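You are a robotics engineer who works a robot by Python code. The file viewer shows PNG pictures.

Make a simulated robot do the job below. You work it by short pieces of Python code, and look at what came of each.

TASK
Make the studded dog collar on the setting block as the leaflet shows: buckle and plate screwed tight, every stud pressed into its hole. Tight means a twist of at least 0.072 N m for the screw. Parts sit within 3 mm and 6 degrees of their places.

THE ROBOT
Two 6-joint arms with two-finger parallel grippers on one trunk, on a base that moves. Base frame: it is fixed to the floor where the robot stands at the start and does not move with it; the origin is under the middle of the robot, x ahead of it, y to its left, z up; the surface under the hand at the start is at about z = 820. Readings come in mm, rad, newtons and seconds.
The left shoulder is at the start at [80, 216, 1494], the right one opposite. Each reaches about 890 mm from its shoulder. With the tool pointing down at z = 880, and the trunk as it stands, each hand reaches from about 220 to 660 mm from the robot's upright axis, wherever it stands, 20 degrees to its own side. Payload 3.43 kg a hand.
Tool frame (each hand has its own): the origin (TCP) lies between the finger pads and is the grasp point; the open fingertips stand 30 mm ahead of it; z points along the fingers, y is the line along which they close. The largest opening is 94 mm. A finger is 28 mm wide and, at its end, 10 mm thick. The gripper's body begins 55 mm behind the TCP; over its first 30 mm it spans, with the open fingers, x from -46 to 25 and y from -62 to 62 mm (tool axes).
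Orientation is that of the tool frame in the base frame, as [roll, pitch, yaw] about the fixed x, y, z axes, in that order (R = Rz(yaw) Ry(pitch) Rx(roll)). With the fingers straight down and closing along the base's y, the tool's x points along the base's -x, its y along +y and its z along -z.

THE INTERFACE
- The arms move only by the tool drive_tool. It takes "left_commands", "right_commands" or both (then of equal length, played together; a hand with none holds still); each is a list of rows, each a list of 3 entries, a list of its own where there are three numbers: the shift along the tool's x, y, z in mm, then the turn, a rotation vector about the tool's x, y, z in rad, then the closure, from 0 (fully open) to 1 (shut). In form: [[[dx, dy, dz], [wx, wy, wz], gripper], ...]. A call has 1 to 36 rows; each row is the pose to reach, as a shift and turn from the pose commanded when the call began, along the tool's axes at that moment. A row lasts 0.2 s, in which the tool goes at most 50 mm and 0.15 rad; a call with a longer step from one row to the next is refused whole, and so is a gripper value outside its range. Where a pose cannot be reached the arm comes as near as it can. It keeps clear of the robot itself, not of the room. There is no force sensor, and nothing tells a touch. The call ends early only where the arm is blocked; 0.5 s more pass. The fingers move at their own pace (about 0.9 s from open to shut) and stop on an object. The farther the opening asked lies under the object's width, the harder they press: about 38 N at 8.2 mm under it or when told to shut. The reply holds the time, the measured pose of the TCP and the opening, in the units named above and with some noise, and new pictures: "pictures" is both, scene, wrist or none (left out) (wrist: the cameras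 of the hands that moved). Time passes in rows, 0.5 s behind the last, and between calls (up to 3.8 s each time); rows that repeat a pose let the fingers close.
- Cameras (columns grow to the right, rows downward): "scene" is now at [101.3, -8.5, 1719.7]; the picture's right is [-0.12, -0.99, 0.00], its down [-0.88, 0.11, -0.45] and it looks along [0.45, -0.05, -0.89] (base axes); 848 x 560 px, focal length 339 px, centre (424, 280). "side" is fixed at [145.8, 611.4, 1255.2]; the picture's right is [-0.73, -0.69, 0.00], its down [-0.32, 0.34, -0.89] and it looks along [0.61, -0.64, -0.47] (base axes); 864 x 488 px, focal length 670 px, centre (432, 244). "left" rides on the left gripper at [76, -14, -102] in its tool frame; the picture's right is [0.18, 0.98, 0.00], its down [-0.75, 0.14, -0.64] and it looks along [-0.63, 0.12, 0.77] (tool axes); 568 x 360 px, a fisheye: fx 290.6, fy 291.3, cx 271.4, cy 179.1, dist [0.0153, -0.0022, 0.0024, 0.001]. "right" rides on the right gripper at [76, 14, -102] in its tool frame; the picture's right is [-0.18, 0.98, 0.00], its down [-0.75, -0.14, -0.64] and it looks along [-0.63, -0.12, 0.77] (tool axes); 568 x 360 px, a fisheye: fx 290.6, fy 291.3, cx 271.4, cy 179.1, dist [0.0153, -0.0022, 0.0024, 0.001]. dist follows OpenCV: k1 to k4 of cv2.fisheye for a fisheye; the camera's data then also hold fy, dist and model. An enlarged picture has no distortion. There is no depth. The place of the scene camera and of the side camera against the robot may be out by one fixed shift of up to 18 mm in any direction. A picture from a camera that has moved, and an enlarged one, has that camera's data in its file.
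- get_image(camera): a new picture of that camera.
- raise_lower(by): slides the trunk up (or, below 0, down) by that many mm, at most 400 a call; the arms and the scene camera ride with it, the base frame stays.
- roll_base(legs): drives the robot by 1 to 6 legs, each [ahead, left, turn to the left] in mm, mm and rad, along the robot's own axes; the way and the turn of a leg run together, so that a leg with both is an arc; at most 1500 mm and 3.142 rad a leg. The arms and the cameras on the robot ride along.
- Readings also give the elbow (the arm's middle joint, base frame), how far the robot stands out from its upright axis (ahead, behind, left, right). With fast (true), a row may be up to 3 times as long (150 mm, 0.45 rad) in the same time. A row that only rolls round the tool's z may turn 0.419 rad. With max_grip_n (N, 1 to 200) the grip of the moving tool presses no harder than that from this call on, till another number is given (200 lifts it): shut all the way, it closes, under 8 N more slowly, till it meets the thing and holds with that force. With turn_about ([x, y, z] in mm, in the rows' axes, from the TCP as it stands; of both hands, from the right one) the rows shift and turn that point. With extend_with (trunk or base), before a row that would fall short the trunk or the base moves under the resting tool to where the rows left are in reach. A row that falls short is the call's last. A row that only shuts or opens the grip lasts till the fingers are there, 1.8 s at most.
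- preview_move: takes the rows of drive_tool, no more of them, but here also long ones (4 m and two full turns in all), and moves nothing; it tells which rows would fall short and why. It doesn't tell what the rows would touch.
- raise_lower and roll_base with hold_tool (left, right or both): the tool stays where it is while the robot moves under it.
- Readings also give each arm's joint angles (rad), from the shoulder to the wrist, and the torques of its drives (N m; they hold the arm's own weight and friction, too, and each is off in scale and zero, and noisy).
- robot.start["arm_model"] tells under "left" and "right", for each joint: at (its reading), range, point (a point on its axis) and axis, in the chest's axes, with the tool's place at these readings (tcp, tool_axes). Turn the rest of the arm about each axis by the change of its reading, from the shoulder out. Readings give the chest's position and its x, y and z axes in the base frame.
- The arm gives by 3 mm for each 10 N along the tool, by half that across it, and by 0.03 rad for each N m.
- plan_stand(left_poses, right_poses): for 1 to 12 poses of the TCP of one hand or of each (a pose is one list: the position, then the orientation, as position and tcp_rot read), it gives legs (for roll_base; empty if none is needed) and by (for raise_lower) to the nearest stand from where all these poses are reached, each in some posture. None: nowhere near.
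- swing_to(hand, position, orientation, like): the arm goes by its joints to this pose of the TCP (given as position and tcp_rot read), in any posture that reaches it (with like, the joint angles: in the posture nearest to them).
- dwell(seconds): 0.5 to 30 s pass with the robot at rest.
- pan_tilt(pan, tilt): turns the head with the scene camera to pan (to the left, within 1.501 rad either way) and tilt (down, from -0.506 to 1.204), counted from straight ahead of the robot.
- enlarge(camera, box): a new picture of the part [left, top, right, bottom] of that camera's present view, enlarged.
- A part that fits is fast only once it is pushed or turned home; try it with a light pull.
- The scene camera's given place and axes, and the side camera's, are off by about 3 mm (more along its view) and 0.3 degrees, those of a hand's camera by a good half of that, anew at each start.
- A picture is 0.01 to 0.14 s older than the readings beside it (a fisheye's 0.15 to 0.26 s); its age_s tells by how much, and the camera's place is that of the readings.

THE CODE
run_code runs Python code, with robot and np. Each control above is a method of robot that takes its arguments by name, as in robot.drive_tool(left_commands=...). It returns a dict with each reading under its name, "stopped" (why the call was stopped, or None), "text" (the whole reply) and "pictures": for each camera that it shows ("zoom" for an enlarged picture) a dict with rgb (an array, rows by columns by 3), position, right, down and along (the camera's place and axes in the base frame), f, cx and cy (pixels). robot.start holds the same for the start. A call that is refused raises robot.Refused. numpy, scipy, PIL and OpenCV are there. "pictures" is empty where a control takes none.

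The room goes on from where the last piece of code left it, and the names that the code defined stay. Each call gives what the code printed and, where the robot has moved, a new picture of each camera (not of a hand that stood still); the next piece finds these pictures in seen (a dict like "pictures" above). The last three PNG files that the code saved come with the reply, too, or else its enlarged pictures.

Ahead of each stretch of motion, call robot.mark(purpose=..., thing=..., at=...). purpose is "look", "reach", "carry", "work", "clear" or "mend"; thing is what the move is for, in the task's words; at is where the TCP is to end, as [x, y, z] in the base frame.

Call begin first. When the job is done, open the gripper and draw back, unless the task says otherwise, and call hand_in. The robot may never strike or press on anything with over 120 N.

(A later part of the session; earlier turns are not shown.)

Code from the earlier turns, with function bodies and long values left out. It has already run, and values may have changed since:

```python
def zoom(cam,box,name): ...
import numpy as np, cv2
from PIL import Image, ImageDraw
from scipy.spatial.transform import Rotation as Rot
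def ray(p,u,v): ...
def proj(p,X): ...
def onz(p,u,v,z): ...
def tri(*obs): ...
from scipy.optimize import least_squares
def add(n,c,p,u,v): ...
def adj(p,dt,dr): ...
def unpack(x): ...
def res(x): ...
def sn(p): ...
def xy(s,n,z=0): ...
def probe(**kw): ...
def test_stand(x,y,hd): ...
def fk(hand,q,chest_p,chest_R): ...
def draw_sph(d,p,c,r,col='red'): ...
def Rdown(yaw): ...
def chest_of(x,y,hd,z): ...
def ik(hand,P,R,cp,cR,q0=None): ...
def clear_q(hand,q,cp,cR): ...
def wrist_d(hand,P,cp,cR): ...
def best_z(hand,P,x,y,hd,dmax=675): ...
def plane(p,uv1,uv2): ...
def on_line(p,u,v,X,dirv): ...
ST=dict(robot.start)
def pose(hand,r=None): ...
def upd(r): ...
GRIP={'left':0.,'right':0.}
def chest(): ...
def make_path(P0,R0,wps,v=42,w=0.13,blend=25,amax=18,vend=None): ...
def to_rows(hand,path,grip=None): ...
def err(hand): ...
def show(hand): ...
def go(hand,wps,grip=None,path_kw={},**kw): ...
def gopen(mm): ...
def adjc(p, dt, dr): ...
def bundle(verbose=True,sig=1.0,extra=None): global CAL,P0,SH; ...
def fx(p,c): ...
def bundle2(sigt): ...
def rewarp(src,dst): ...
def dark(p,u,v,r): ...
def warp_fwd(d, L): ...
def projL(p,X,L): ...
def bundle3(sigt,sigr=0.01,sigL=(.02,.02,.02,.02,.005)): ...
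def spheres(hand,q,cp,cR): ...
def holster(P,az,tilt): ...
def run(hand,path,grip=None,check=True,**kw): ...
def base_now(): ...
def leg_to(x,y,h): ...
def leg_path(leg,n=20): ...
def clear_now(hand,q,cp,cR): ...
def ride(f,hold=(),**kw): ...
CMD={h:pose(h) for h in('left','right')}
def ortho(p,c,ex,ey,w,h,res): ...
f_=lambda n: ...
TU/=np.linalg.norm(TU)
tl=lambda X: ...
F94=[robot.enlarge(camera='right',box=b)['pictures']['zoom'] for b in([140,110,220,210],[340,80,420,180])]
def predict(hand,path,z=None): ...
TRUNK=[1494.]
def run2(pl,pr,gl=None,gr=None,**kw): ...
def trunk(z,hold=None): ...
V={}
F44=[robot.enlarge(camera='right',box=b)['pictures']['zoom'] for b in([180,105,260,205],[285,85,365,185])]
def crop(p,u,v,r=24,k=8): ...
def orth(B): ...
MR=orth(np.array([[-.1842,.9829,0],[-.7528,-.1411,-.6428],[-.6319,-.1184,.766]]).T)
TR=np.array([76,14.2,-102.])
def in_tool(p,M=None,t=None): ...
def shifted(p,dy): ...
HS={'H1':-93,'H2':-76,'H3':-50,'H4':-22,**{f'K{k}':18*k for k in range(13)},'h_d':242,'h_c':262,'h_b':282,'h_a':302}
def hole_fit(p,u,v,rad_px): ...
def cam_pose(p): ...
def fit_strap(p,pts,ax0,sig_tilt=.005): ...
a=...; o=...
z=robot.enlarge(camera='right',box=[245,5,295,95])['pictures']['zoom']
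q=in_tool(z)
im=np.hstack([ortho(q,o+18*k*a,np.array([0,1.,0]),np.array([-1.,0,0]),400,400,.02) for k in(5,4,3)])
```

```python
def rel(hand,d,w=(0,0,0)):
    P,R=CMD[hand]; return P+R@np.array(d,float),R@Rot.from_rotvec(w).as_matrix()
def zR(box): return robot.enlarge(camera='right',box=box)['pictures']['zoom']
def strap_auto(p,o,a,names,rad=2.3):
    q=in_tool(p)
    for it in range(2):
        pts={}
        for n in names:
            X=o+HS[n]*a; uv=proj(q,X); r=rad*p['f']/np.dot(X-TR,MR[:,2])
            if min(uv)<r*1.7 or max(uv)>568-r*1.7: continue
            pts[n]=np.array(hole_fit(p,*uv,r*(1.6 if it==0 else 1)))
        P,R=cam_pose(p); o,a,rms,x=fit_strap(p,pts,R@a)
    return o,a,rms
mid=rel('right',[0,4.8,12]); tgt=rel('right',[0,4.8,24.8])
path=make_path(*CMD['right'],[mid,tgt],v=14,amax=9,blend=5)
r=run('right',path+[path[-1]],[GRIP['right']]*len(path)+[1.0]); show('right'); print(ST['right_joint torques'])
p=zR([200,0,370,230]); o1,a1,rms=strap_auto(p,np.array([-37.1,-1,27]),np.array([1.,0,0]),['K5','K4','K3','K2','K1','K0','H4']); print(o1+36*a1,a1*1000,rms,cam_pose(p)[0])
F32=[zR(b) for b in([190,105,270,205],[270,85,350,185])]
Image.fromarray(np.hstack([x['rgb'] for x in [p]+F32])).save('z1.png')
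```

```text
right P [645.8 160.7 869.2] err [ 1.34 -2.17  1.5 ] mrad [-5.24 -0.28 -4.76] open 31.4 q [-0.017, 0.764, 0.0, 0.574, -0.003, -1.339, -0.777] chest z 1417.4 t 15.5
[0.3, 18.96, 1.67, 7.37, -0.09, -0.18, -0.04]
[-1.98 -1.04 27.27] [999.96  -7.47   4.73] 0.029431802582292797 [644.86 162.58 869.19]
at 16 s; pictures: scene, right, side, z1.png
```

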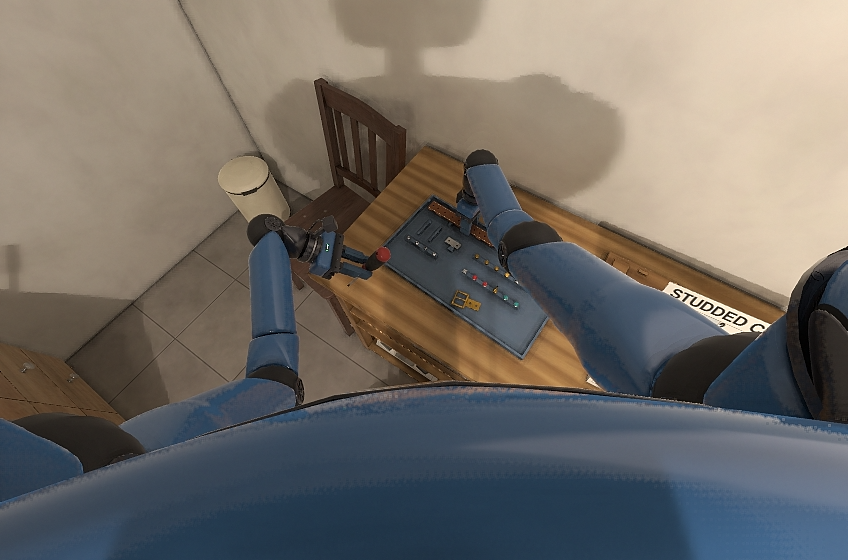

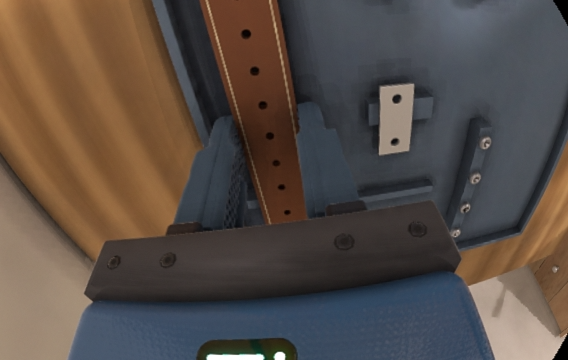

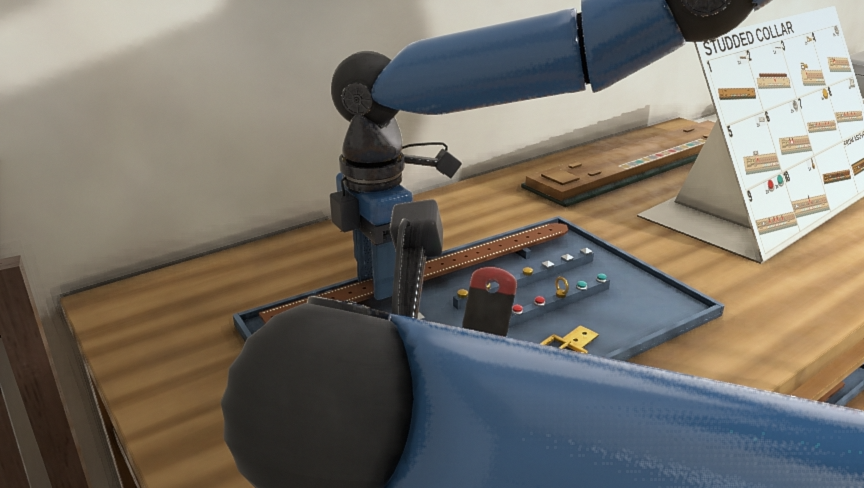

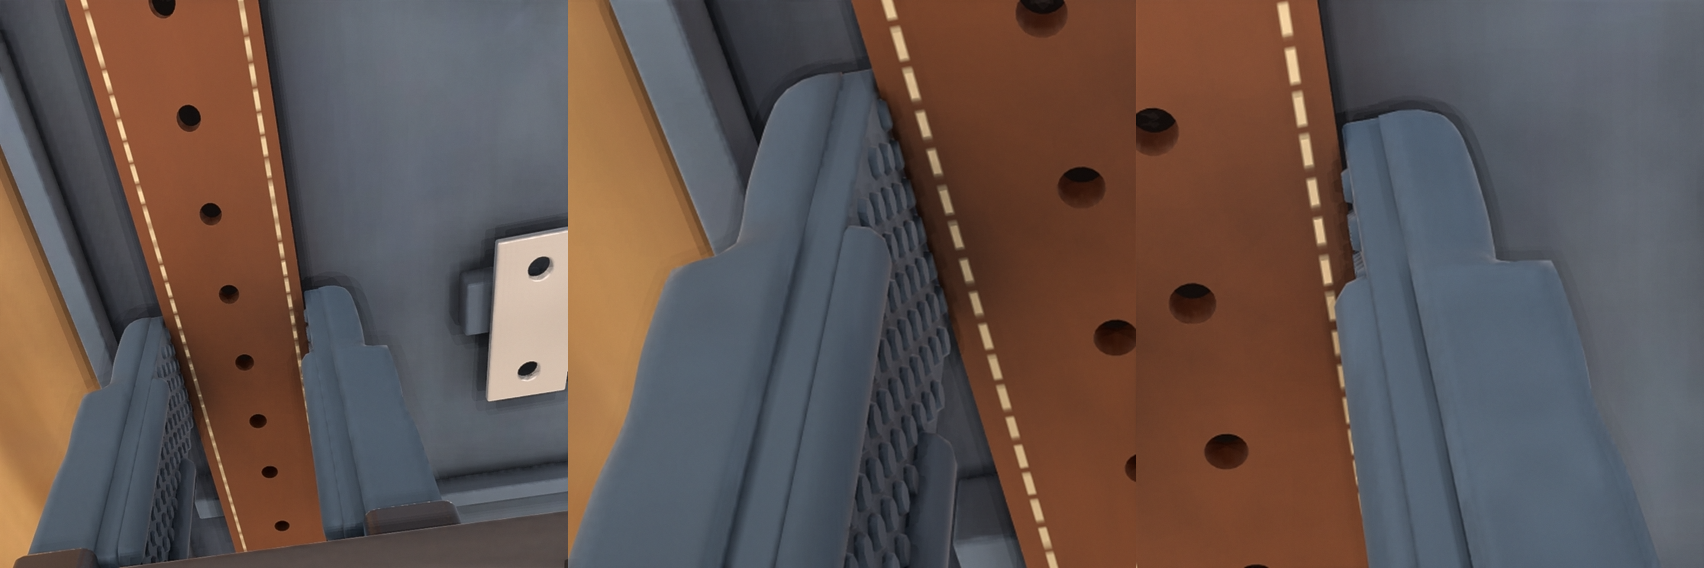

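```python
robot.mark(purpose='carry',thing='strap',at=list(xy(296.8,710.4,876)))
r=trunk(1449); show('right')
p=zR([200,0,370,230]); o2,a2,rms=strap_auto(p,o1,a1,['K5','K4','K3','K2','K1','K0','H4']); print(o2+36*a2,a2*1000,rms,cam_pose(p)[0])
BU=xy(1,0.0035)-xy(0,0); BU/=np.linalg.norm(BU); BN=np.array([-BU[1],BU[0],0]); BK0=xy(260.8,710.25,843.7)
yawB=np.arctan2(BU[1],BU[0])+np.pi; print(np.degrees(yawB),BU,BN)
# hand's turn so that the held strap lies along the block
RB_=Rdown(yawB-0.0075)
Pg=BK0+36*BU+[0,0,5]-RB_@(o2+36*a2); print(Pg)
wps=[(xy(-150,690,945),None),(xy(100,711,950),RB_),(Pg+[0,0,55],None),(Pg+[0,0,22],None)]
path=make_path(*CMD['right'],wps,blend=35); print(len(path),predict('right',path+[(Pg+[0,0,10],RB_),(Pg,RB_),(Pg-[0,0,2],RB_)])[0])
z=zoom('side',[230,150,630,375],'z1.png')
```

```text
trunk 1449.0 t 16.6
right P [645.1 161.5 896.3] err [ 0.64 -1.37 -0.4 ] mrad [-5.24 -0.28 -4.76] open 31.4 q [-0.019, 0.761, 0.0, 0.583, -0.003, -1.344, -0.777] chest z 1448.8 t 16.6
[-1.99 -1.06 27.27] [999.96  -7.44   4.69] 0.04660183231870034 [646.08 161.42 897.02]
80.00535755161751 [-0.17 -0.98  0.  ] [ 0.98 -0.17  0.  ]
[ 645.22 -419.62  875.97]
17 [(252, np.float64(0.0), np.float64(0.59)), (235, np.float64(0.0), np.float64(0.68)), (216, np.float64(0.0), np.float64(0.76)), (198, np.float64(0.0), np.float64(0.81)), (176, np.float64(0.0), np.float64(0.88)), (152, np.float64(0.0), np.float64(0.97)), (127, np.float64(0.0), np.float64(1.04)), (103, np.float64(0.0), np.float64(1.09)), (80, np.float64(0.0), np.float64(1.12)), (56, np.float64(0.0), np.float64(1.13)), (34, np.float64(0.0), np.float64(1.12)), (16, np.float64(0.0), np.float64(1.1)), (10, np.float64(0.0), np.float64(1.06)), (13, np.float64(0.0), np.float64(0.99)), (16, np.float64(0.0), np.float64(0.89)),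 (14, np.float64(0.0), np.float64(0.74)), (12, np.float64(0.0), np.float64(0.66)), (11, np.float64(0.0), np.float64(0.56)), (14, np.float64(0.0), np.float64(0.45)), (15, np.float64(0.0), np.float64(0.42))]
at 17 s; pictures: scene, right, left, side, z1.png
```

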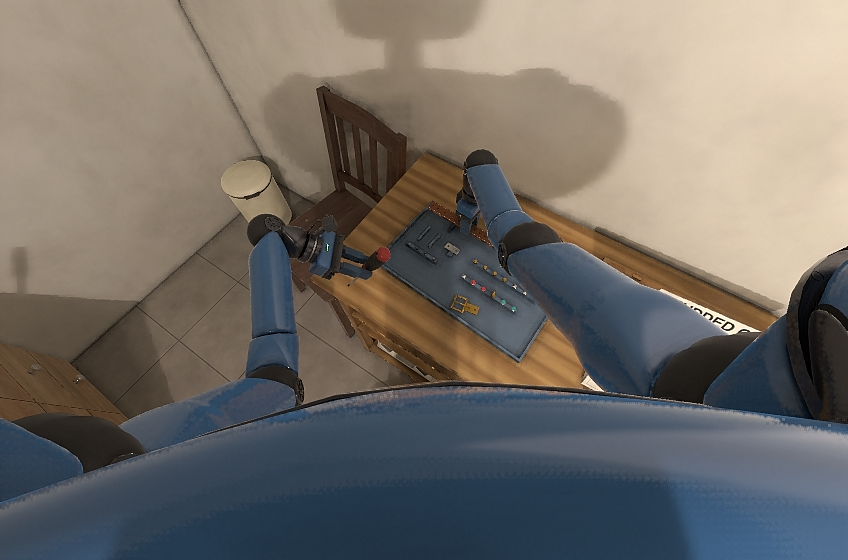

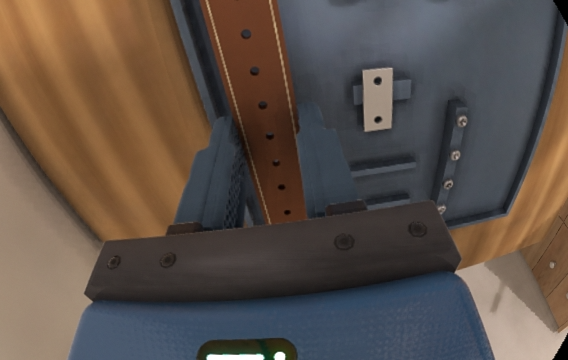

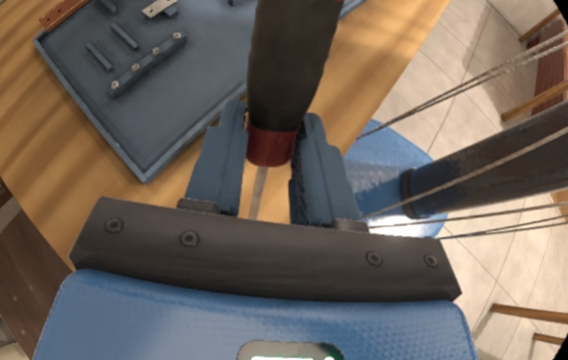

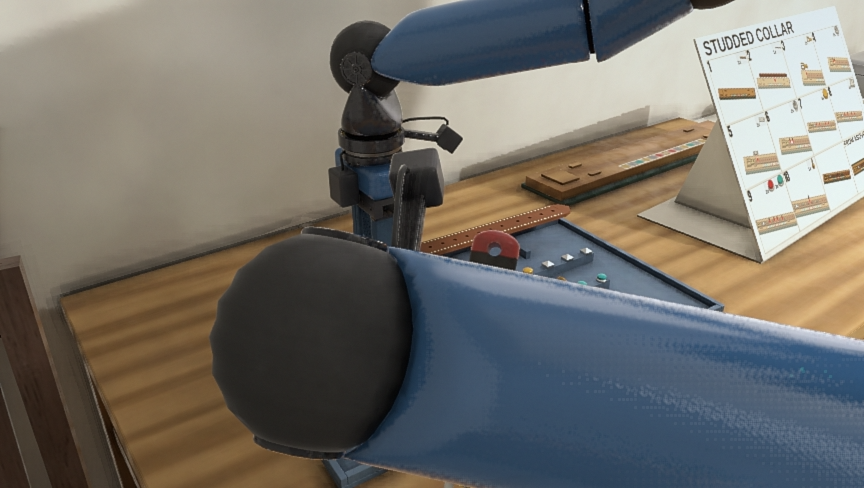

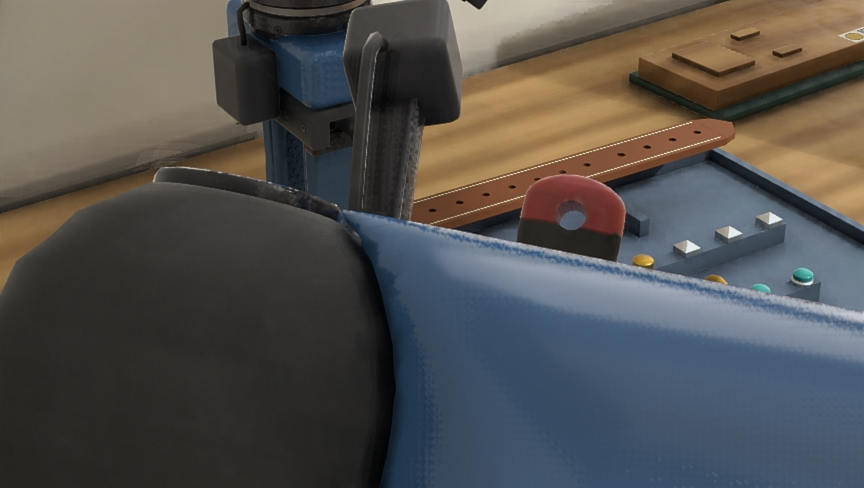

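```python
wps=[(xy(-130,690,960),None),(xy(90,711,1005),RB_),(Pg+[0,0,115],None),(Pg+[0,0,22],None)]
path=make_path(*CMD['right'],wps,blend=40); print(len(path),[c[0] for c in predict('right',path)[0]])
r=run('right',path); show('right'); print(ST['right_joint torques'])
print('clear',clear_q('right',ST['right_joint angles'],*chest_of(*base_now(),TRUNK[0])))
zlf2=zoom('side',[560,0,864,172],'z1.png')
zfe=zoom('side',[610,90,730,170],'z2.png')
W=[zR(b) for b in([200,0,370,230],[290,0,420,130],[300,100,420,220])]
Image.fromarray(np.hstack([x['rgb'] for x in W])).save('z3.png')
```

```text
19 [252, 234, 215, 197, 179, 158, 136, 114, 93, 74, 57, 43, 35, 35, 38, 37, 23, 14, 12]
right P [ 646.6 -418.8  899. ] err [1.38 0.82 1.03] mrad [-2.62 -3.17 -2.26] open 31.4 q [1.038, 0.731, 0.0, 0.646, 0.0, -1.374, -1.906] chest z 1447.0 t 20.8
[0.29, 18.91, 1.71, 8.18, -0.06, -0.21, -0.03]
clear 15.662600647945872
at 21 s; pictures: scene, right, side, z1.png, z2.png, z3.png
```

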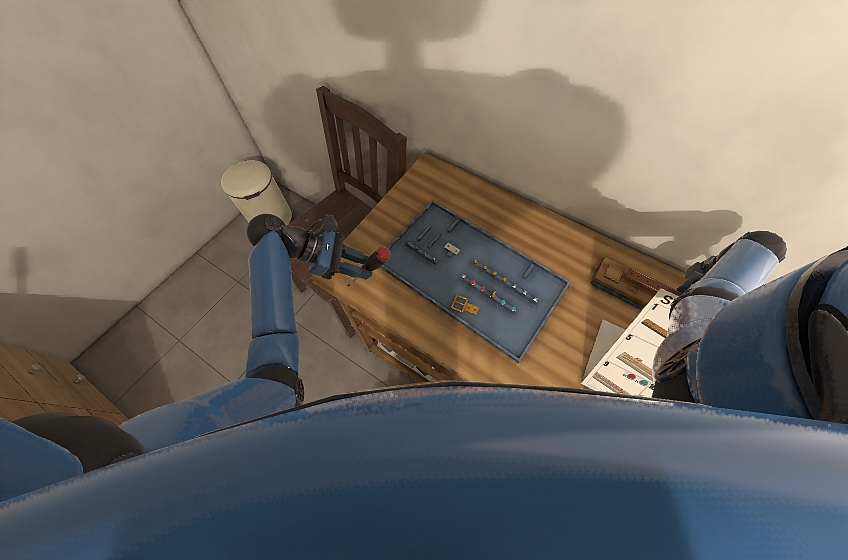

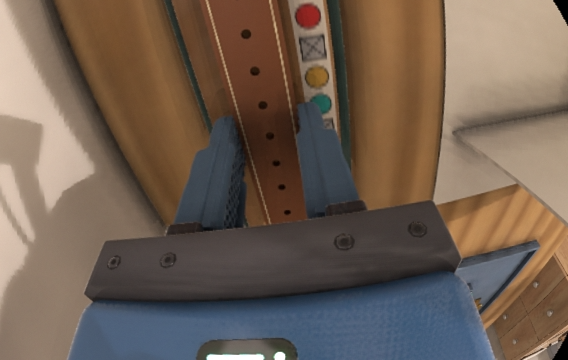

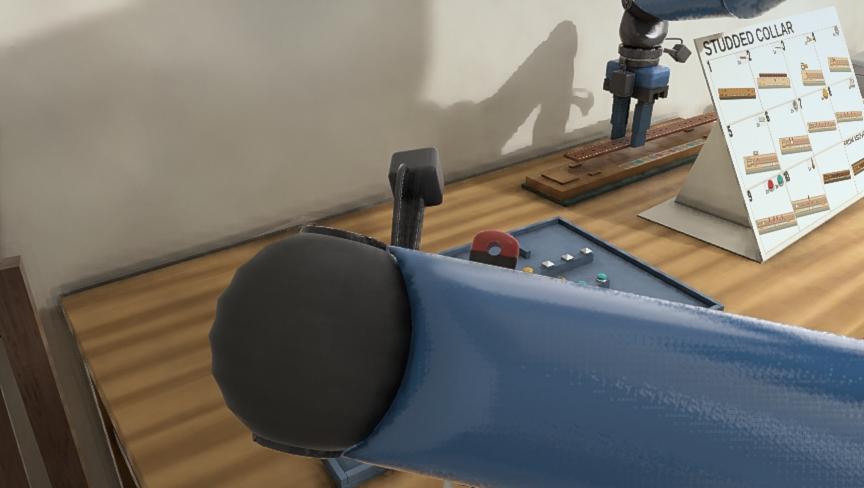

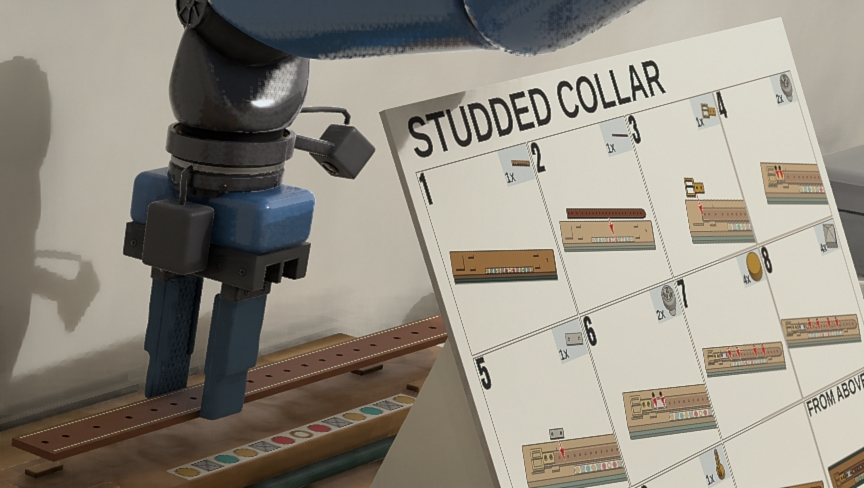

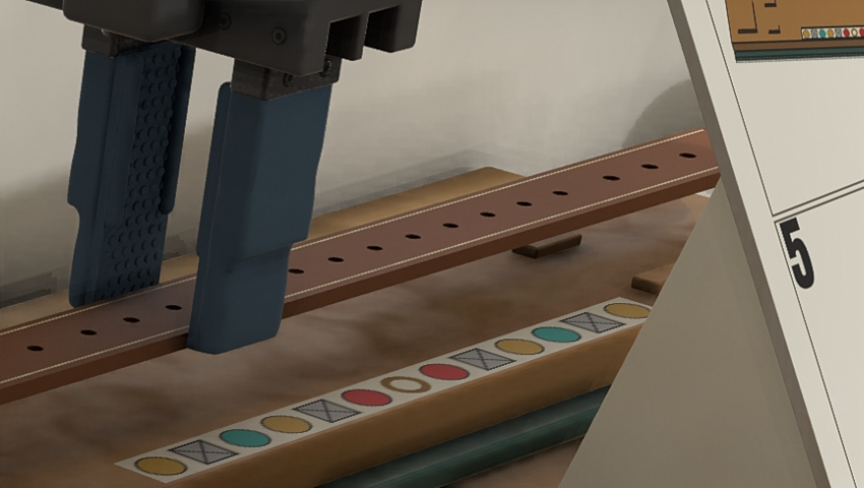

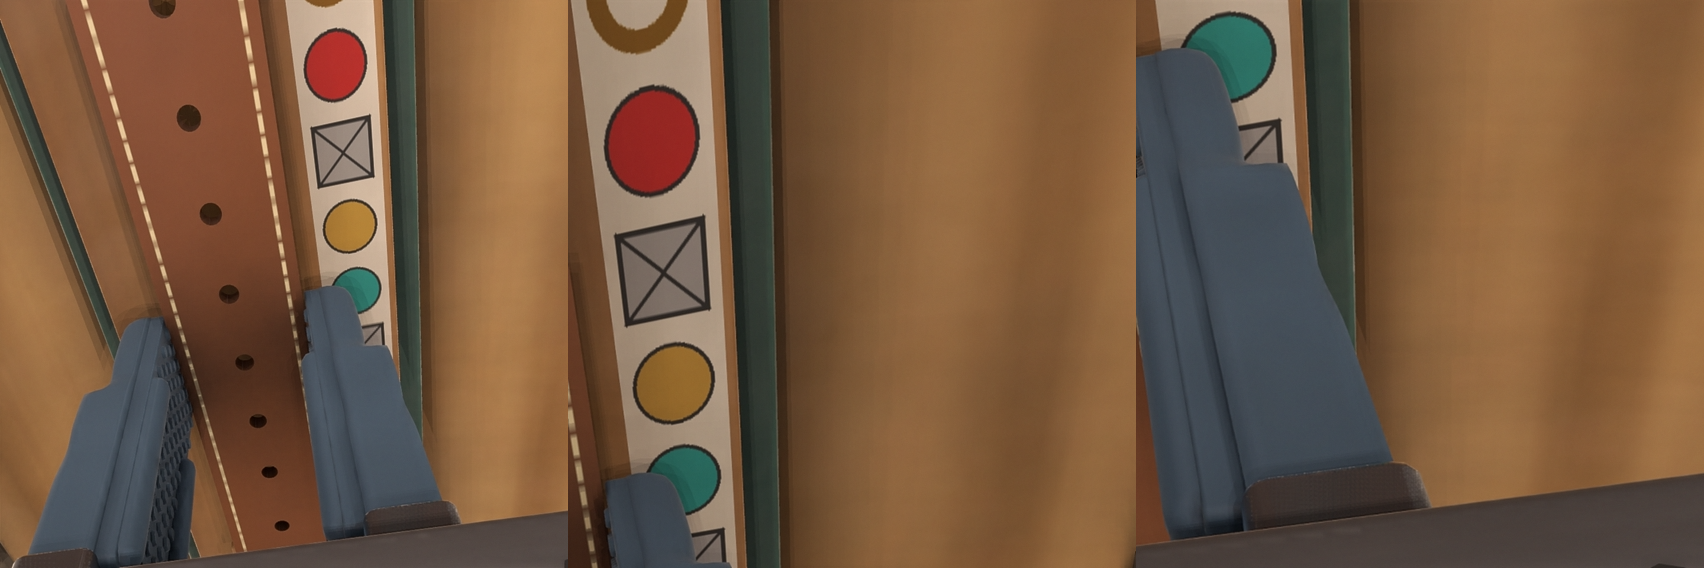

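```python
STRIP_N=-29.0
def sym_centre(q,X,ex,ey,res=.05,half=8.6):
    """centre of a printed symbol, found on the rectified plane; returns its pixel, or None if not whole"""
    n=int(2*half/res); im=ortho(q,X,ex,ey,n,n,res).astype(np.float32)
    c=[proj(q,X+half*(i*ex+j*ey)) for i in(-.85,.85) for j in(-.85,.85)]; H,Wd=q['rgb'].shape[:2]
    if min(min(x) for x in c)<0 or max(x[0] for x in c)>Wd or max(x[1] for x in c)>H: return None
    g=cv2.GaussianBlur(im.min(2),(0,0),1.5); bg=np.percentile(g,90); m=(g<bg*.55).astype(np.uint8)
    k,lab,stt,cen=cv2.connectedComponentsWithStats(m)
    sc_=[np.hypot(*(cen[i]-n/2))*res+100*(not(12<stt[i,2]*res<16 and 12<stt[i,3]*res<16)) for i in range(1,k)]
    if not sc_ or min(sc_)>5: return None
    i=1+int(np.argmin(sc_)); h=cv2.convexHull(np.argwhere(lab==i)[:,::-1].astype(np.int32)); M=cv2.moments(h)
    d=(np.array([M['m10'],M['m01']])/M['m00']+.5-n/2)*res
    return proj(q,X+d[0]*ex+d[1]*ey),d,stt[i,2:4]*res
def block_in_tool(pics,ks,B0=None,verbose=False):
    """block frame (origin under K0 on the block's top; axes along, across, up) in the camera-tool frame"""
    P,R=cam_pose(pics[0]); Rp=R.T@np.c_[BU,BN,[0,0,1]]; O=R.T@(BK0-P); Rb=Rp
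    if B0 is not None: O,Rb=B0
    for it in range(4):
        ob=[]
        for p in pics:
            q=in_tool(p)
            for k in ks:
                L=np.array([18*k,STRIP_N,0]); r=sym_centre(q,O+Rb@L,Rb[:,0],Rb[:,1],half=10.5 if it==0 else 8.6)
                if r is not None:
                    ob.append((q,L,r[0]))
                    if verbose and it==3: print(k,r[1],r[2])
        Lc=np.mean([o[1] for o in ob],0); c0=O+Rb@Lc
        def mk(x): Rn=Rp@Rot.from_rotvec(x[3:]/1000).as_matrix(); return c0+x[:3]-Rn@Lc,Rn
        def f(x):
            On,Rn=mk(x); return np.r_[np.concatenate([proj(q,On+Rn@L)-uv for q,L,uv in ob])/.15,x[3:5]/3,x[5]/15]
        s=least_squares(f,np.zeros(6)); O,Rb=mk(s.x)
    if verbose: print('rms px',np.sqrt(np.mean(s.fun[:-3]**2))*.15,'turn vs readings',s.x[3:],len(ob))
    return O,Rb
O,Rb=block_in_tool(W[:2],[3,4,5],verbose=True)
o3,a3,rms=strap_auto(W[0],o2,a2,['K5','K4','K3','K2','K1','K0','H4']); print(o3+36*a3,a3*1000,rms)
def strap_err(O,Rb,o,a):
    for n in('H2','K2','h_d','h_a'): print(n,Rb.T@(o+HS[n]*a-O)-[HS[n],0,5],end='  ')
    print('\naxis',Rb.T@a*1000,'roll',(Rb.T@[0,1,0])[2]*1000)
strap_err(O,Rb,o3,a3); P,R=cam_pose(W[0]); print('block K0 world',P+R@O,BK0)
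```

```text
3 [-0.01 -0.02] [13.9 13.9]
4 [-0.   -0.02] [14.15 14.  ]
5 [-0.01 -0.02] [13.95 13.9 ]
3 [0.01 0.01] [13.95 13.95]
4 [0.   0.01] [14.2  14.05]
5 [0. 0.] [14.   13.95]
rms px 0.04325048691852367 turn vs readings [-0.   -0.04 -4.26] 6
[-1.97 -1.02 27.23] [999.97  -7.15   4.03] 0.0147926190794294
H2 [ 1.79  1.86 25.48]  K2 [ 1.79  1.59 25.39]  h_d [ 1.79  1.1  25.23]  h_a [ 1.79  0.95 25.18]  
axis [1000.     -2.39   -0.78] roll -3.2579332491709097
block K0 world [ 653.23 -379.68  842.68] [ 652.87 -382.39  843.7 ]
at 21 s; pictures: none, as the robot has not moved
```

```python
SB=np.c_[BU,BN,[0,0,1.]]
def blob(q,X,ex,ey,res,half,fn):
    n=int(2*half/res); im=ortho(q,X,ex,ey,n,n,res).astype(np.float32); m=fn(im).astype(np.uint8)
    k,lab,stt,cen=cv2.connectedComponentsWithStats(m)
    if k<2: return None
    i=1+int(np.argmin([np.hypot(*(cen[i]-n/2))*res+100*(stt[i,4]*res*res<3) for i in range(1,k)]))
    h=cv2.convexHull(np.argwhere(lab==i)[:,::-1].astype(np.int32)); M=cv2.moments(h)
    d=(np.array([M['m10'],M['m01']])/M['m00']+.5-n/2)*res
    return X+d[0]*ex+d[1]*ey,stt[i,2:4]*res
SZ=[robot.enlarge(camera='side',box=b)['pictures']['zoom'] for b in([612,115,732,183],[550,115,670,183])]
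q=fx(SZ[0],'side')
im=ortho(q,BK0+108*BU-29*BN,BU,-BN,1300,160,.2); Image.fromarray(im).save('z1.png')
Image.fromarray(SZ[1]['rgb']).save('z2.png')
ob=[]
for k in range(12):
    X=BK0+18*k*BU-29*BN
    for it in range(3):
        r=blob(q,X,BU,BN,.1,8.6,lambda im:im.min(2)<.62*np.percentile(im.min(2),92)); X=r[0]
    print(k,SB.T@(X-BK0)-[18*k,-29,0],r[1]); ob.append((k,proj(q,X)))
```

```text
0 [-2.41 -1.4   0.  ] [14.5 14. ]
1 [-2.29 -1.28  0.  ] [14.6 14. ]
2 [-2.23 -1.26  0.  ] [14.1 13.9]
3 [-2.1  -1.22  0.  ] [14.4 14. ]
4 [-2.01 -1.14  0.  ] [14.2 14. ]
5 [-1.85 -1.11  0.  ] [14.1 13.9]
6 [-1.75 -1.07  0.  ] [14.1 13.9]
7 [-1.61 -0.99  0.  ] [14.1 13.9]
8 [-1.52 -0.92  0.  ] [14.3 14. ]
9 [-1.35 -0.86  0.  ] [14.3 13.9]
10 [-1.21 -0.77  0.  ] [13.8 13.9]
11 [-1.07 -0.75  0.  ] [14.4 14. ]
at 21 s; pictures: z1.png, z2.png
```

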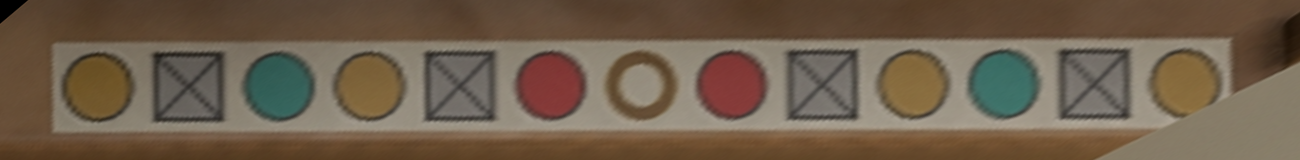

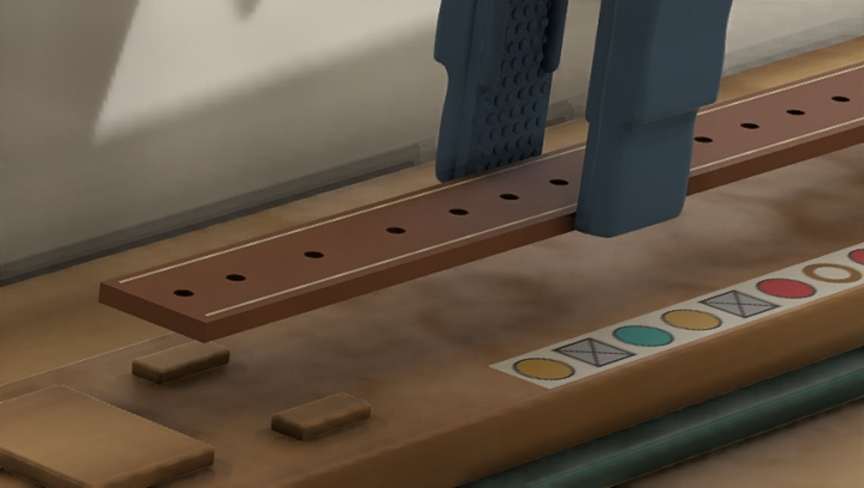

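```python
strip_ob=ob
def f(x):
    q=adjc(fx(SZ[0],'side'),x[:3],x[3:]/1000)
    return np.r_[np.concatenate([proj(q,BK0+18*k*BU-29*BN)-uv for k,uv in strip_ob])/.15,x[:3]/4,x[3:]/3]
s=least_squares(f,np.zeros(6)); SIDEC=s.x; print(s.x,np.sqrt(np.mean(s.fun[:-6]**2))*.15)
def fs(p): return adjc(fx(p,'side'),SIDEC[:3],SIDEC[3:]/1000)
def side_strap(pics,ds,dn,dz,names):
    out={}
    for p in pics:
        q=fs(p)
        for n in names:
            X=BK0+(HS[n]+ds)*BU+dn*BN+[0,0,5+dz]; uv=proj(q,X)
            if not(20<uv[0]<844 and 10<uv[1]<478) or n in out: continue
            r=blob(q,X,BU,BN,.1,7,lambda im:im[...,0]<.6*np.median(im[...,0]))
            if r is None or not(3.5<r[1][1]<6.5): continue
            o_,d_=ray(q,*proj(q,r[0])); t=(HS[n]+ds-(o_-BK0)@BU)/(d_@BU); Y=SB.T@(o_+t*d_-BK0); out[n]=Y[1:]-[0,5]
    return out
nm=['H1','H2','H3','H4','K0','K1','K6','K7','K8','K9','K10','K11','K12','h_d','h_c','h_b','h_a']
for n,v in side_strap(SZ,1.79,1.5,25.3,nm).items(): print(n,v,end='; ')
print()
q=fs(SZ[1])
for uv in [(132,360),(202,342),(229,349),(160,369),(272,416),(343,392),(371,402),(300,425)]: print(SB.T@(onz(q,*uv,843.7+4)-BK0),end=' ')
print(SB.T@(onz(q,160,384,843.7)-BK0),SB.T@(onz(q,301,440,843.7)-BK0))
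```

```text
[ 2.67 -2.71  2.47 -0.76 -1.4   1.81] 0.05837092805621872
K1 [ 2.23 23.96]; K6 [ 1.93 23.68]; K7 [ 1.87 23.64]; K8 [ 1.86 23.57]; K9 [ 1.79 23.52]; K10 [ 1.68 23.48]; K11 [ 1.59 23.46]; K12 [ 1.49 23.44]; h_d [ 1.22 23.45]; H1 [ 2.48 24.29]; H2 [ 2.45 24.24]; H3 [ 2.36 24.15]; H4 [ 2.29 24.07]; K0 [ 2.24 24.  ]; 
[-80.85  24.67   4.  ] [-59.16  23.04   4.  ] [-57.47  16.21   4.  ] [-79.85  16.89   4.  ] [-80.99 -18.07   4.  ] [-56.88 -17.7    4.  ] [-56.48 -25.58   4.  ] [-80.01 -25.45   4.  ] [-78.94  17.21   0.  ] [-78.73 -25.2    0.  ]
at 21 s; pictures: none, as the robot has not moved
```

```python
def wmove(hand,d,yaw=0,**kw):
    P,R=CMD[hand]; return P+np.array(d,float),Rot.from_euler('z',yaw).as_matrix()@R
def bl(ds,dn,dz): return ds*BU+dn*BN+np.array([0,0,dz])
r=go('right',[wmove('right',bl(-1.6,-1.6,-8),.003),wmove('right',bl(-1.6,-1.6,-13.5),.003)],path_kw=dict(v=8,amax=6,blend=2))
def measure_strap():
    global o3,a3
    W=[zR(b) for b in([200,0,370,230],[290,0,420,130])]
    O,Rb=block_in_tool(W,[3,4,5,6],verbose=False)
    o3,a3,rms=strap_auto(W[0],o3,a3,['K5','K4','K3','K2','K1','K0','H4']); print('in hand',o3+36*a3,a3*1000,rms); strap_err(O,Rb,o3,a3)
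    e=Rb.T@(o3+36*a3-O)-[36,0,5]
    SZ=[robot.enlarge(camera='side',box=b)['pictures']['zoom'] for b in([612,115,732,183],[550,125,670,193])]
    for n,v in side_strap(SZ,e[0]-.3,e[1],e[2]-1,nm).items(): print(n,v,end='; ')
    Image.fromarray(np.vstack([SZ[0]['rgb'],SZ[1]['rgb']])).save('z1.png'); print(ST['right_joint torques'],'clear',clear_q('right',ST['right_joint angles'],*chest_of(*base_now(),TRUNK[0])))
    return W,SZ
W,SZ=measure_strap()
```

```text
right P [ 644.9 -417.4  886.3] err [0.98 0.36 1.83] mrad [-1.09 -0.41  2.74] open 31.4 q [1.04, 0.749, 0.0, 0.569, 0.0, -1.316, -1.916] chest z 1447.0 t 21.7
in hand [-1.99 -1.04 27.31] [999.96  -7.07   4.63] 0.021760981464233397
H2 [ 0.18 -1.81 12.62]  K2 [ 0.17 -1.07 12.25]  h_d [ 0.17  0.29 11.55]  h_a [ 0.17  0.69 11.35]  
axis [999.97   6.6   -3.37] roll -0.4152895643406947
K1 [-1.   12.14]; K6 [-0.42 11.74]; K7 [-0.27 11.66]; K8 [-0.15 11.58]; K9 [-0.03 11.5 ]; K10 [ 0.07 11.43]; K11 [ 0.2  11.34]; K12 [ 0.34 11.26]; h_d [ 0.51 11.14]; h_c [ 0.61 11.05]; h_b [ 0.75 10.97]; H1 [-1.81 12.67]; H2 [-1.71 12.59]; H3 [-1.54 12.47]; H4 [-1.31 12.33]; K0 [-1.18 12.24]; [0.6, 18.99, 1.58, 7.91, -0.13, -0.24, -0.1] clear 12.628220319642644
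at 22 s; pictures: scene, right, side, z1.png
```

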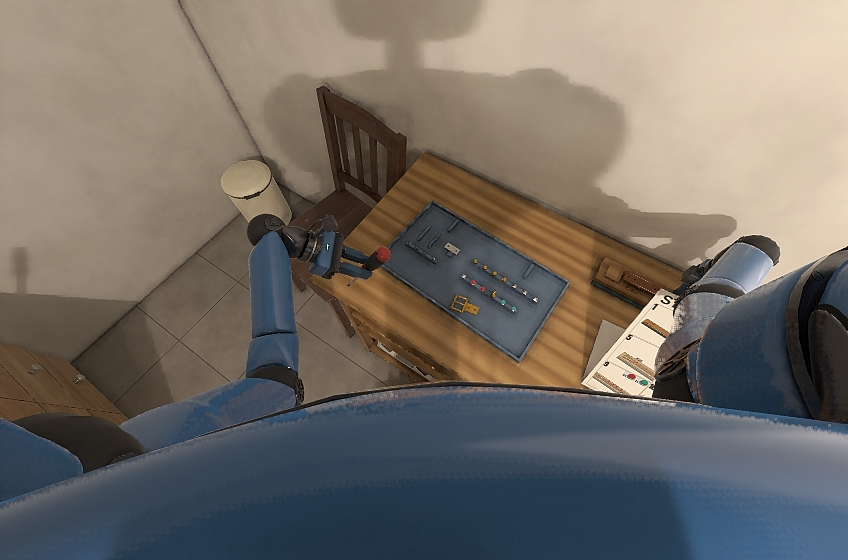

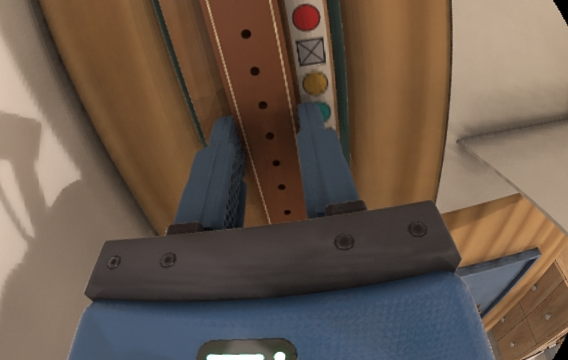

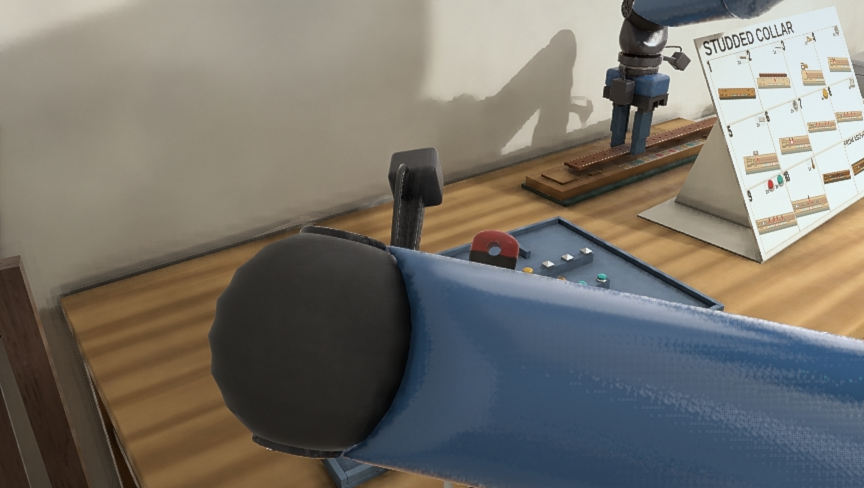

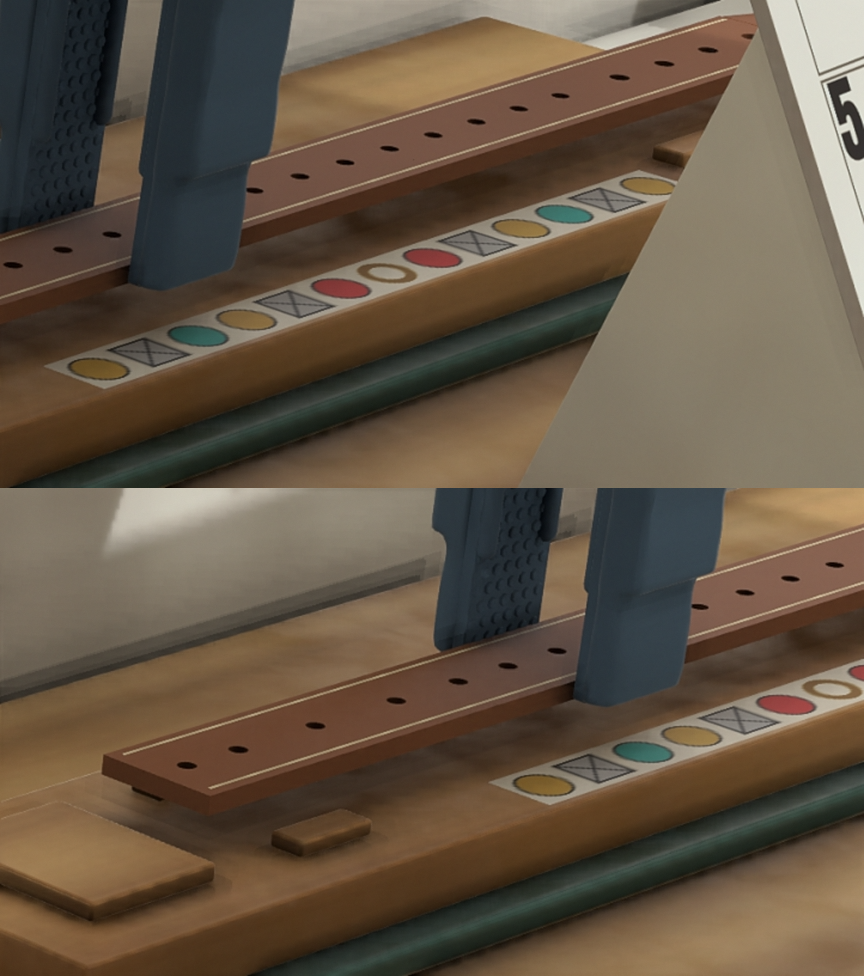

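```python
r=go('right',[wmove('right',bl(-0.1,-0.2,-6.2))],path_kw=dict(v=3,amax=3,blend=1))
W,SZ=measure_strap()
```

```text
right P [ 644.7 -417.9  878.7] err [ 0.96 -0.27  0.43] mrad [-5.56 -2.64 -2.26] open 31.4 q [1.037, 0.775, 0.0, 0.496, -0.005, -1.265, -1.908] chest z 1447.8 t 22.7
in hand [-1.98 -1.04 27.29] [999.97  -6.71   2.25] 0.02269579171969099
H2 [-0.59 -5.17 -1.37]  K2 [-0.7  -1.79  2.22]  h_d [-0.9   4.42  8.82]  h_a [-0.96  6.22 10.74]  
axis [999.03  30.14  32.03] roll -2.3418650519614017
code45:9: RuntimeWarning: invalid value encountered in divide
  d=(np.array([M['m10'],M['m01']])/M['m00']+.5-n/2)*res
[0.98, 18.69, 1.66, 7.6, 0.02, -0.19, -0.21] clear 14.402105917854996
at 23 s; pictures: scene, right, side, z1.png
```

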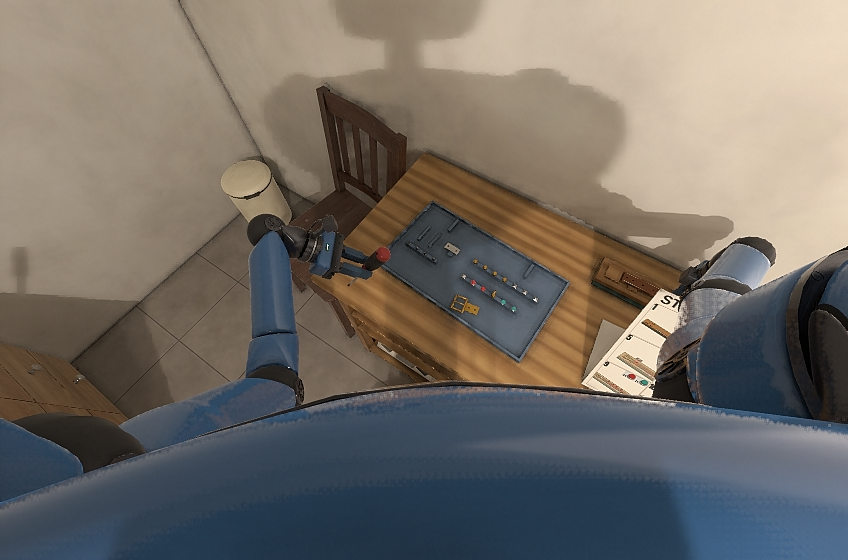

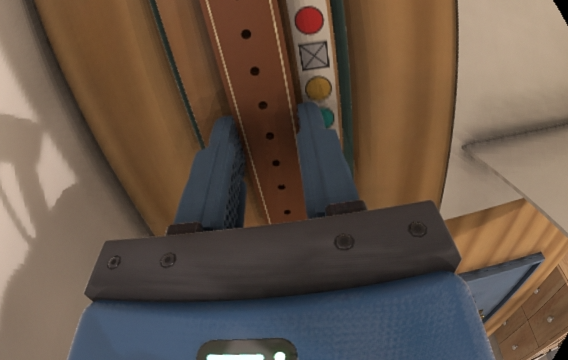

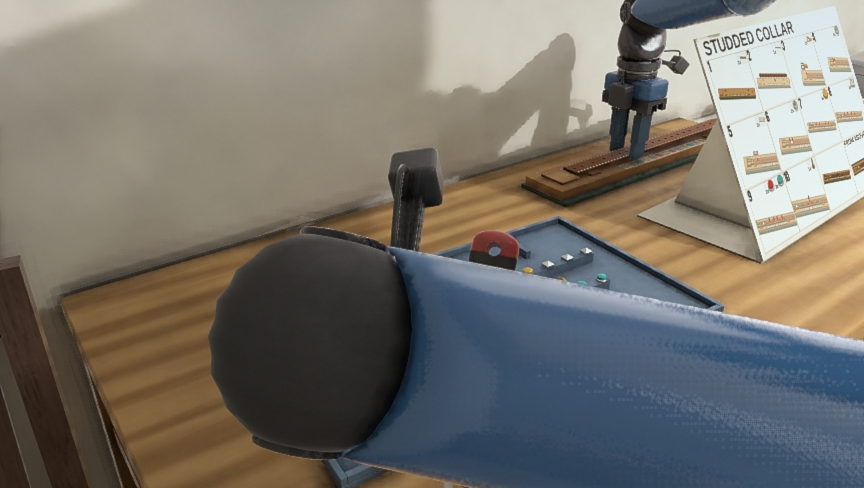

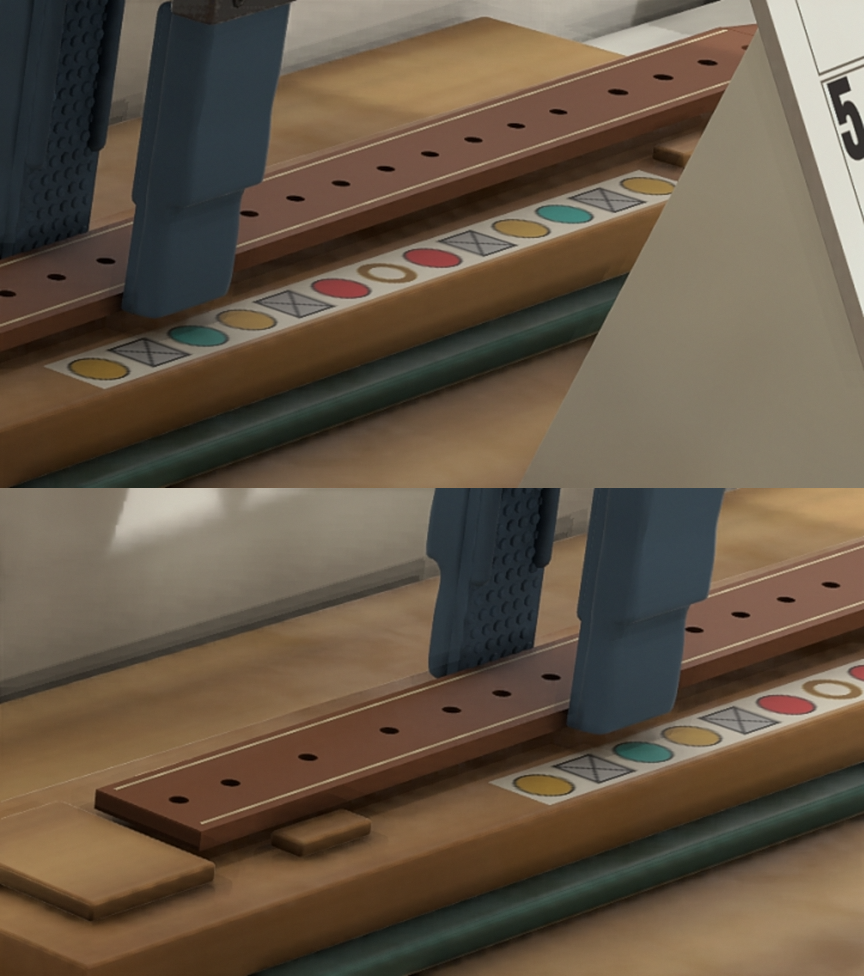

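```python
def measure_strap(ks=(4,5)):
    global o3,a3
    W=[zR(b) for b in([200,0,370,230],[250,0,400,100])]
    O,Rb=block_in_tool(W,ks,verbose=True)
    o3,a3,rms=strap_auto(W[0],o3,a3,['K5','K4','K3','K2','K1','K0','H4']); print('in hand',o3+36*a3,a3*1000,rms); strap_err(O,Rb,o3,a3)
    e=Rb.T@(o3+36*a3-O)-[36,0,5]
    SZ=[robot.enlarge(camera='side',box=b)['pictures']['zoom'] for b in([612,115,732,183],[550,125,670,193])]
    for n,v in side_strap(SZ,e[0],e[1],e[2],nm).items(): print(n,v,end='; ')
    Image.fromarray(np.vstack([SZ[0]['rgb'],SZ[1]['rgb']])).save('z1.png'); print(ST['right_joint torques'])
    return W,SZ
W,SZ=measure_strap((4,5,6)); Image.fromarray(np.hstack([x['rgb'] for x in W])).save('z2.png')
```

```text
4 [ 0.02 -0.01] [14.25 14.1 ]
5 [ 0.   -0.01] [14.  13.9]
4 [-0.01 -0.  ] [14.35 14.1 ]
5 [0. 0.] [14.   13.95]
rms px 0.054626643678284535 turn vs readings [-0.   -0.01 -3.72] 4
in hand [-1.98 -1.04 27.28] [999.98  -6.71   2.1 ] 0.020409060775758686
H2 [ 0.71 -0.77  5.13]  K2 [ 0.7  -0.3   5.82]  h_d [0.7  0.55 7.07]  h_a [0.7  0.8  7.44]  
axis [999.97   4.16   6.09] roll -2.9349700047225564
K1 [0.34 4.71]; K6 [0.46 5.6 ]; K7 [0.47 5.79]; K8 [0.47 5.97]; K9 [0.52 6.16]; K10 [0.53 6.34]; K11 [0.56 6.51]; K12 [0.6 6.7]; h_d [0.64 6.96]; h_c [0.64 7.17]; h_b [0.67 7.36]; H1 [0.12 3.6 ]; H2 [0.18 3.77]; H3 [0.21 4.02]; H4 [0.19 4.31]; K0 [0.3  4.53]; [0.98, 18.69, 1.66, 7.6, 0.02, -0.19, -0.21]
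at 23 s; pictures: z1.png, z2.png
```

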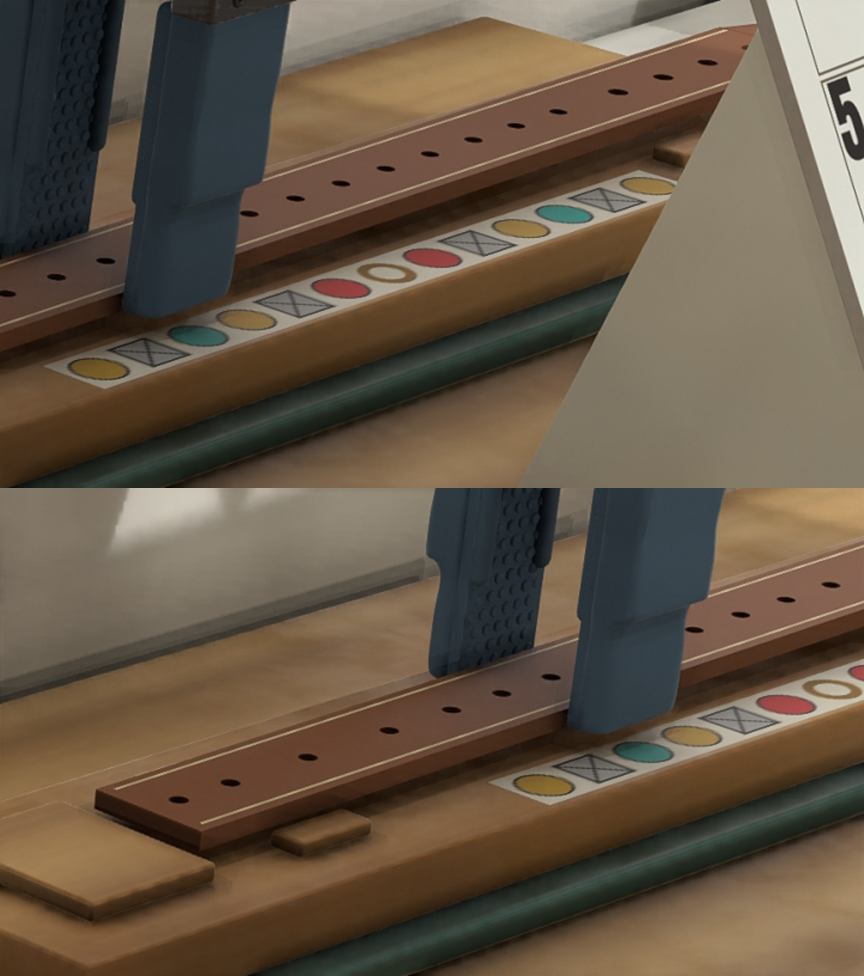

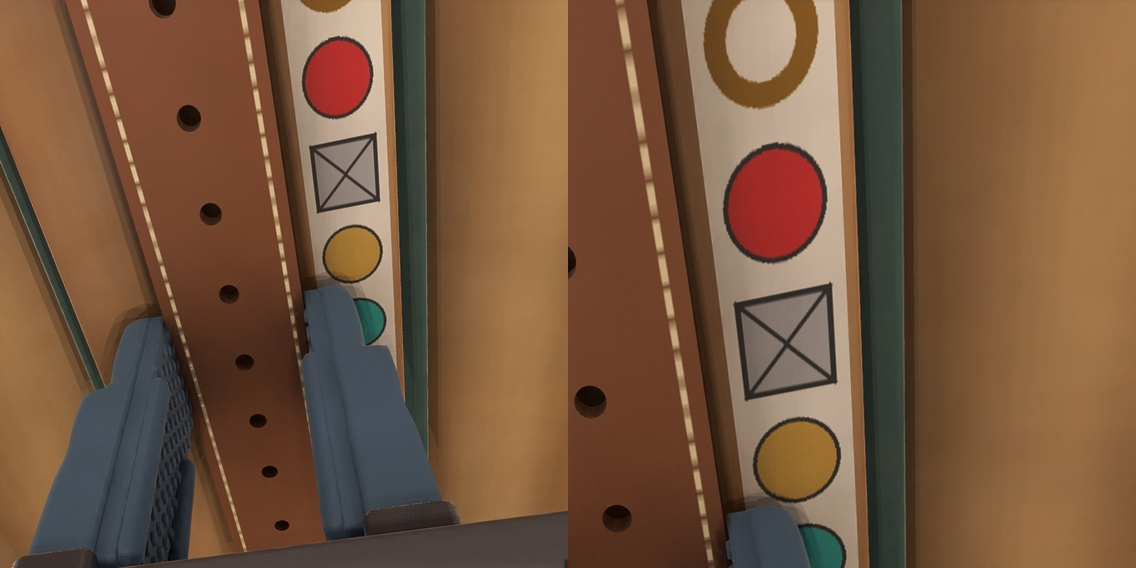

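```python
r=go('right',[wmove('right',bl(-1.0,-0.4,0))],path_kw=dict(v=.5,amax=.5,blend=1))
W,SZ=measure_strap()
```

```text
right P [ 645.8 -418.1  879.3] err [ 2.28 -1.52  1.03] mrad [-4.75 -3.81  1.74] open 31.4 q [1.038, 0.773, 0.0, 0.497, -0.003, -1.265, -1.913] chest z 1447.7 t 23.3
4 [ 0.02 -0.01] [14.25 14.1 ]
5 [ 0.   -0.01] [14.   13.95]
4 [-0.02 -0.  ] [14.3 14.1]
5 [-0.  0.] [14.   13.95]
rms px 0.06242664159056929 turn vs readings [ 0.   -0.   -0.59] 4
in hand [-2.02 -1.04 27.31] [999.97  -5.75  -4.66] 0.026463924751287664
H2 [ 0.62 -0.05  3.73]  K2 [0.62 0.21 4.82]  h_d [0.61 0.69 6.84]  h_a [0.6  0.83 7.42]  
axis [999.95   2.33   9.78] roll -2.6414018829942005
K1 [0.08 4.43]; K6 [0.25 5.43]; K7 [0.29 5.63]; K8 [0.33 5.82]; K9 [0.34 6.04]; K10 [0.43 6.22]; K11 [0.4  6.42]; K12 [0.49 6.61]; h_d [0.85 6.73]; h_c [1.07 6.82]; h_b [1.34 6.91]; H1 [-0.19  3.22]; H2 [-0.17  3.41]; H3 [-0.09  3.68]; H4 [-0.03  3.99]; K0 [-0.01  4.24]; [1.29, 18.94, 1.67, 7.63, -0.13, -0.1, -0.07]
at 23 s; pictures: scene, side, z1.png
```

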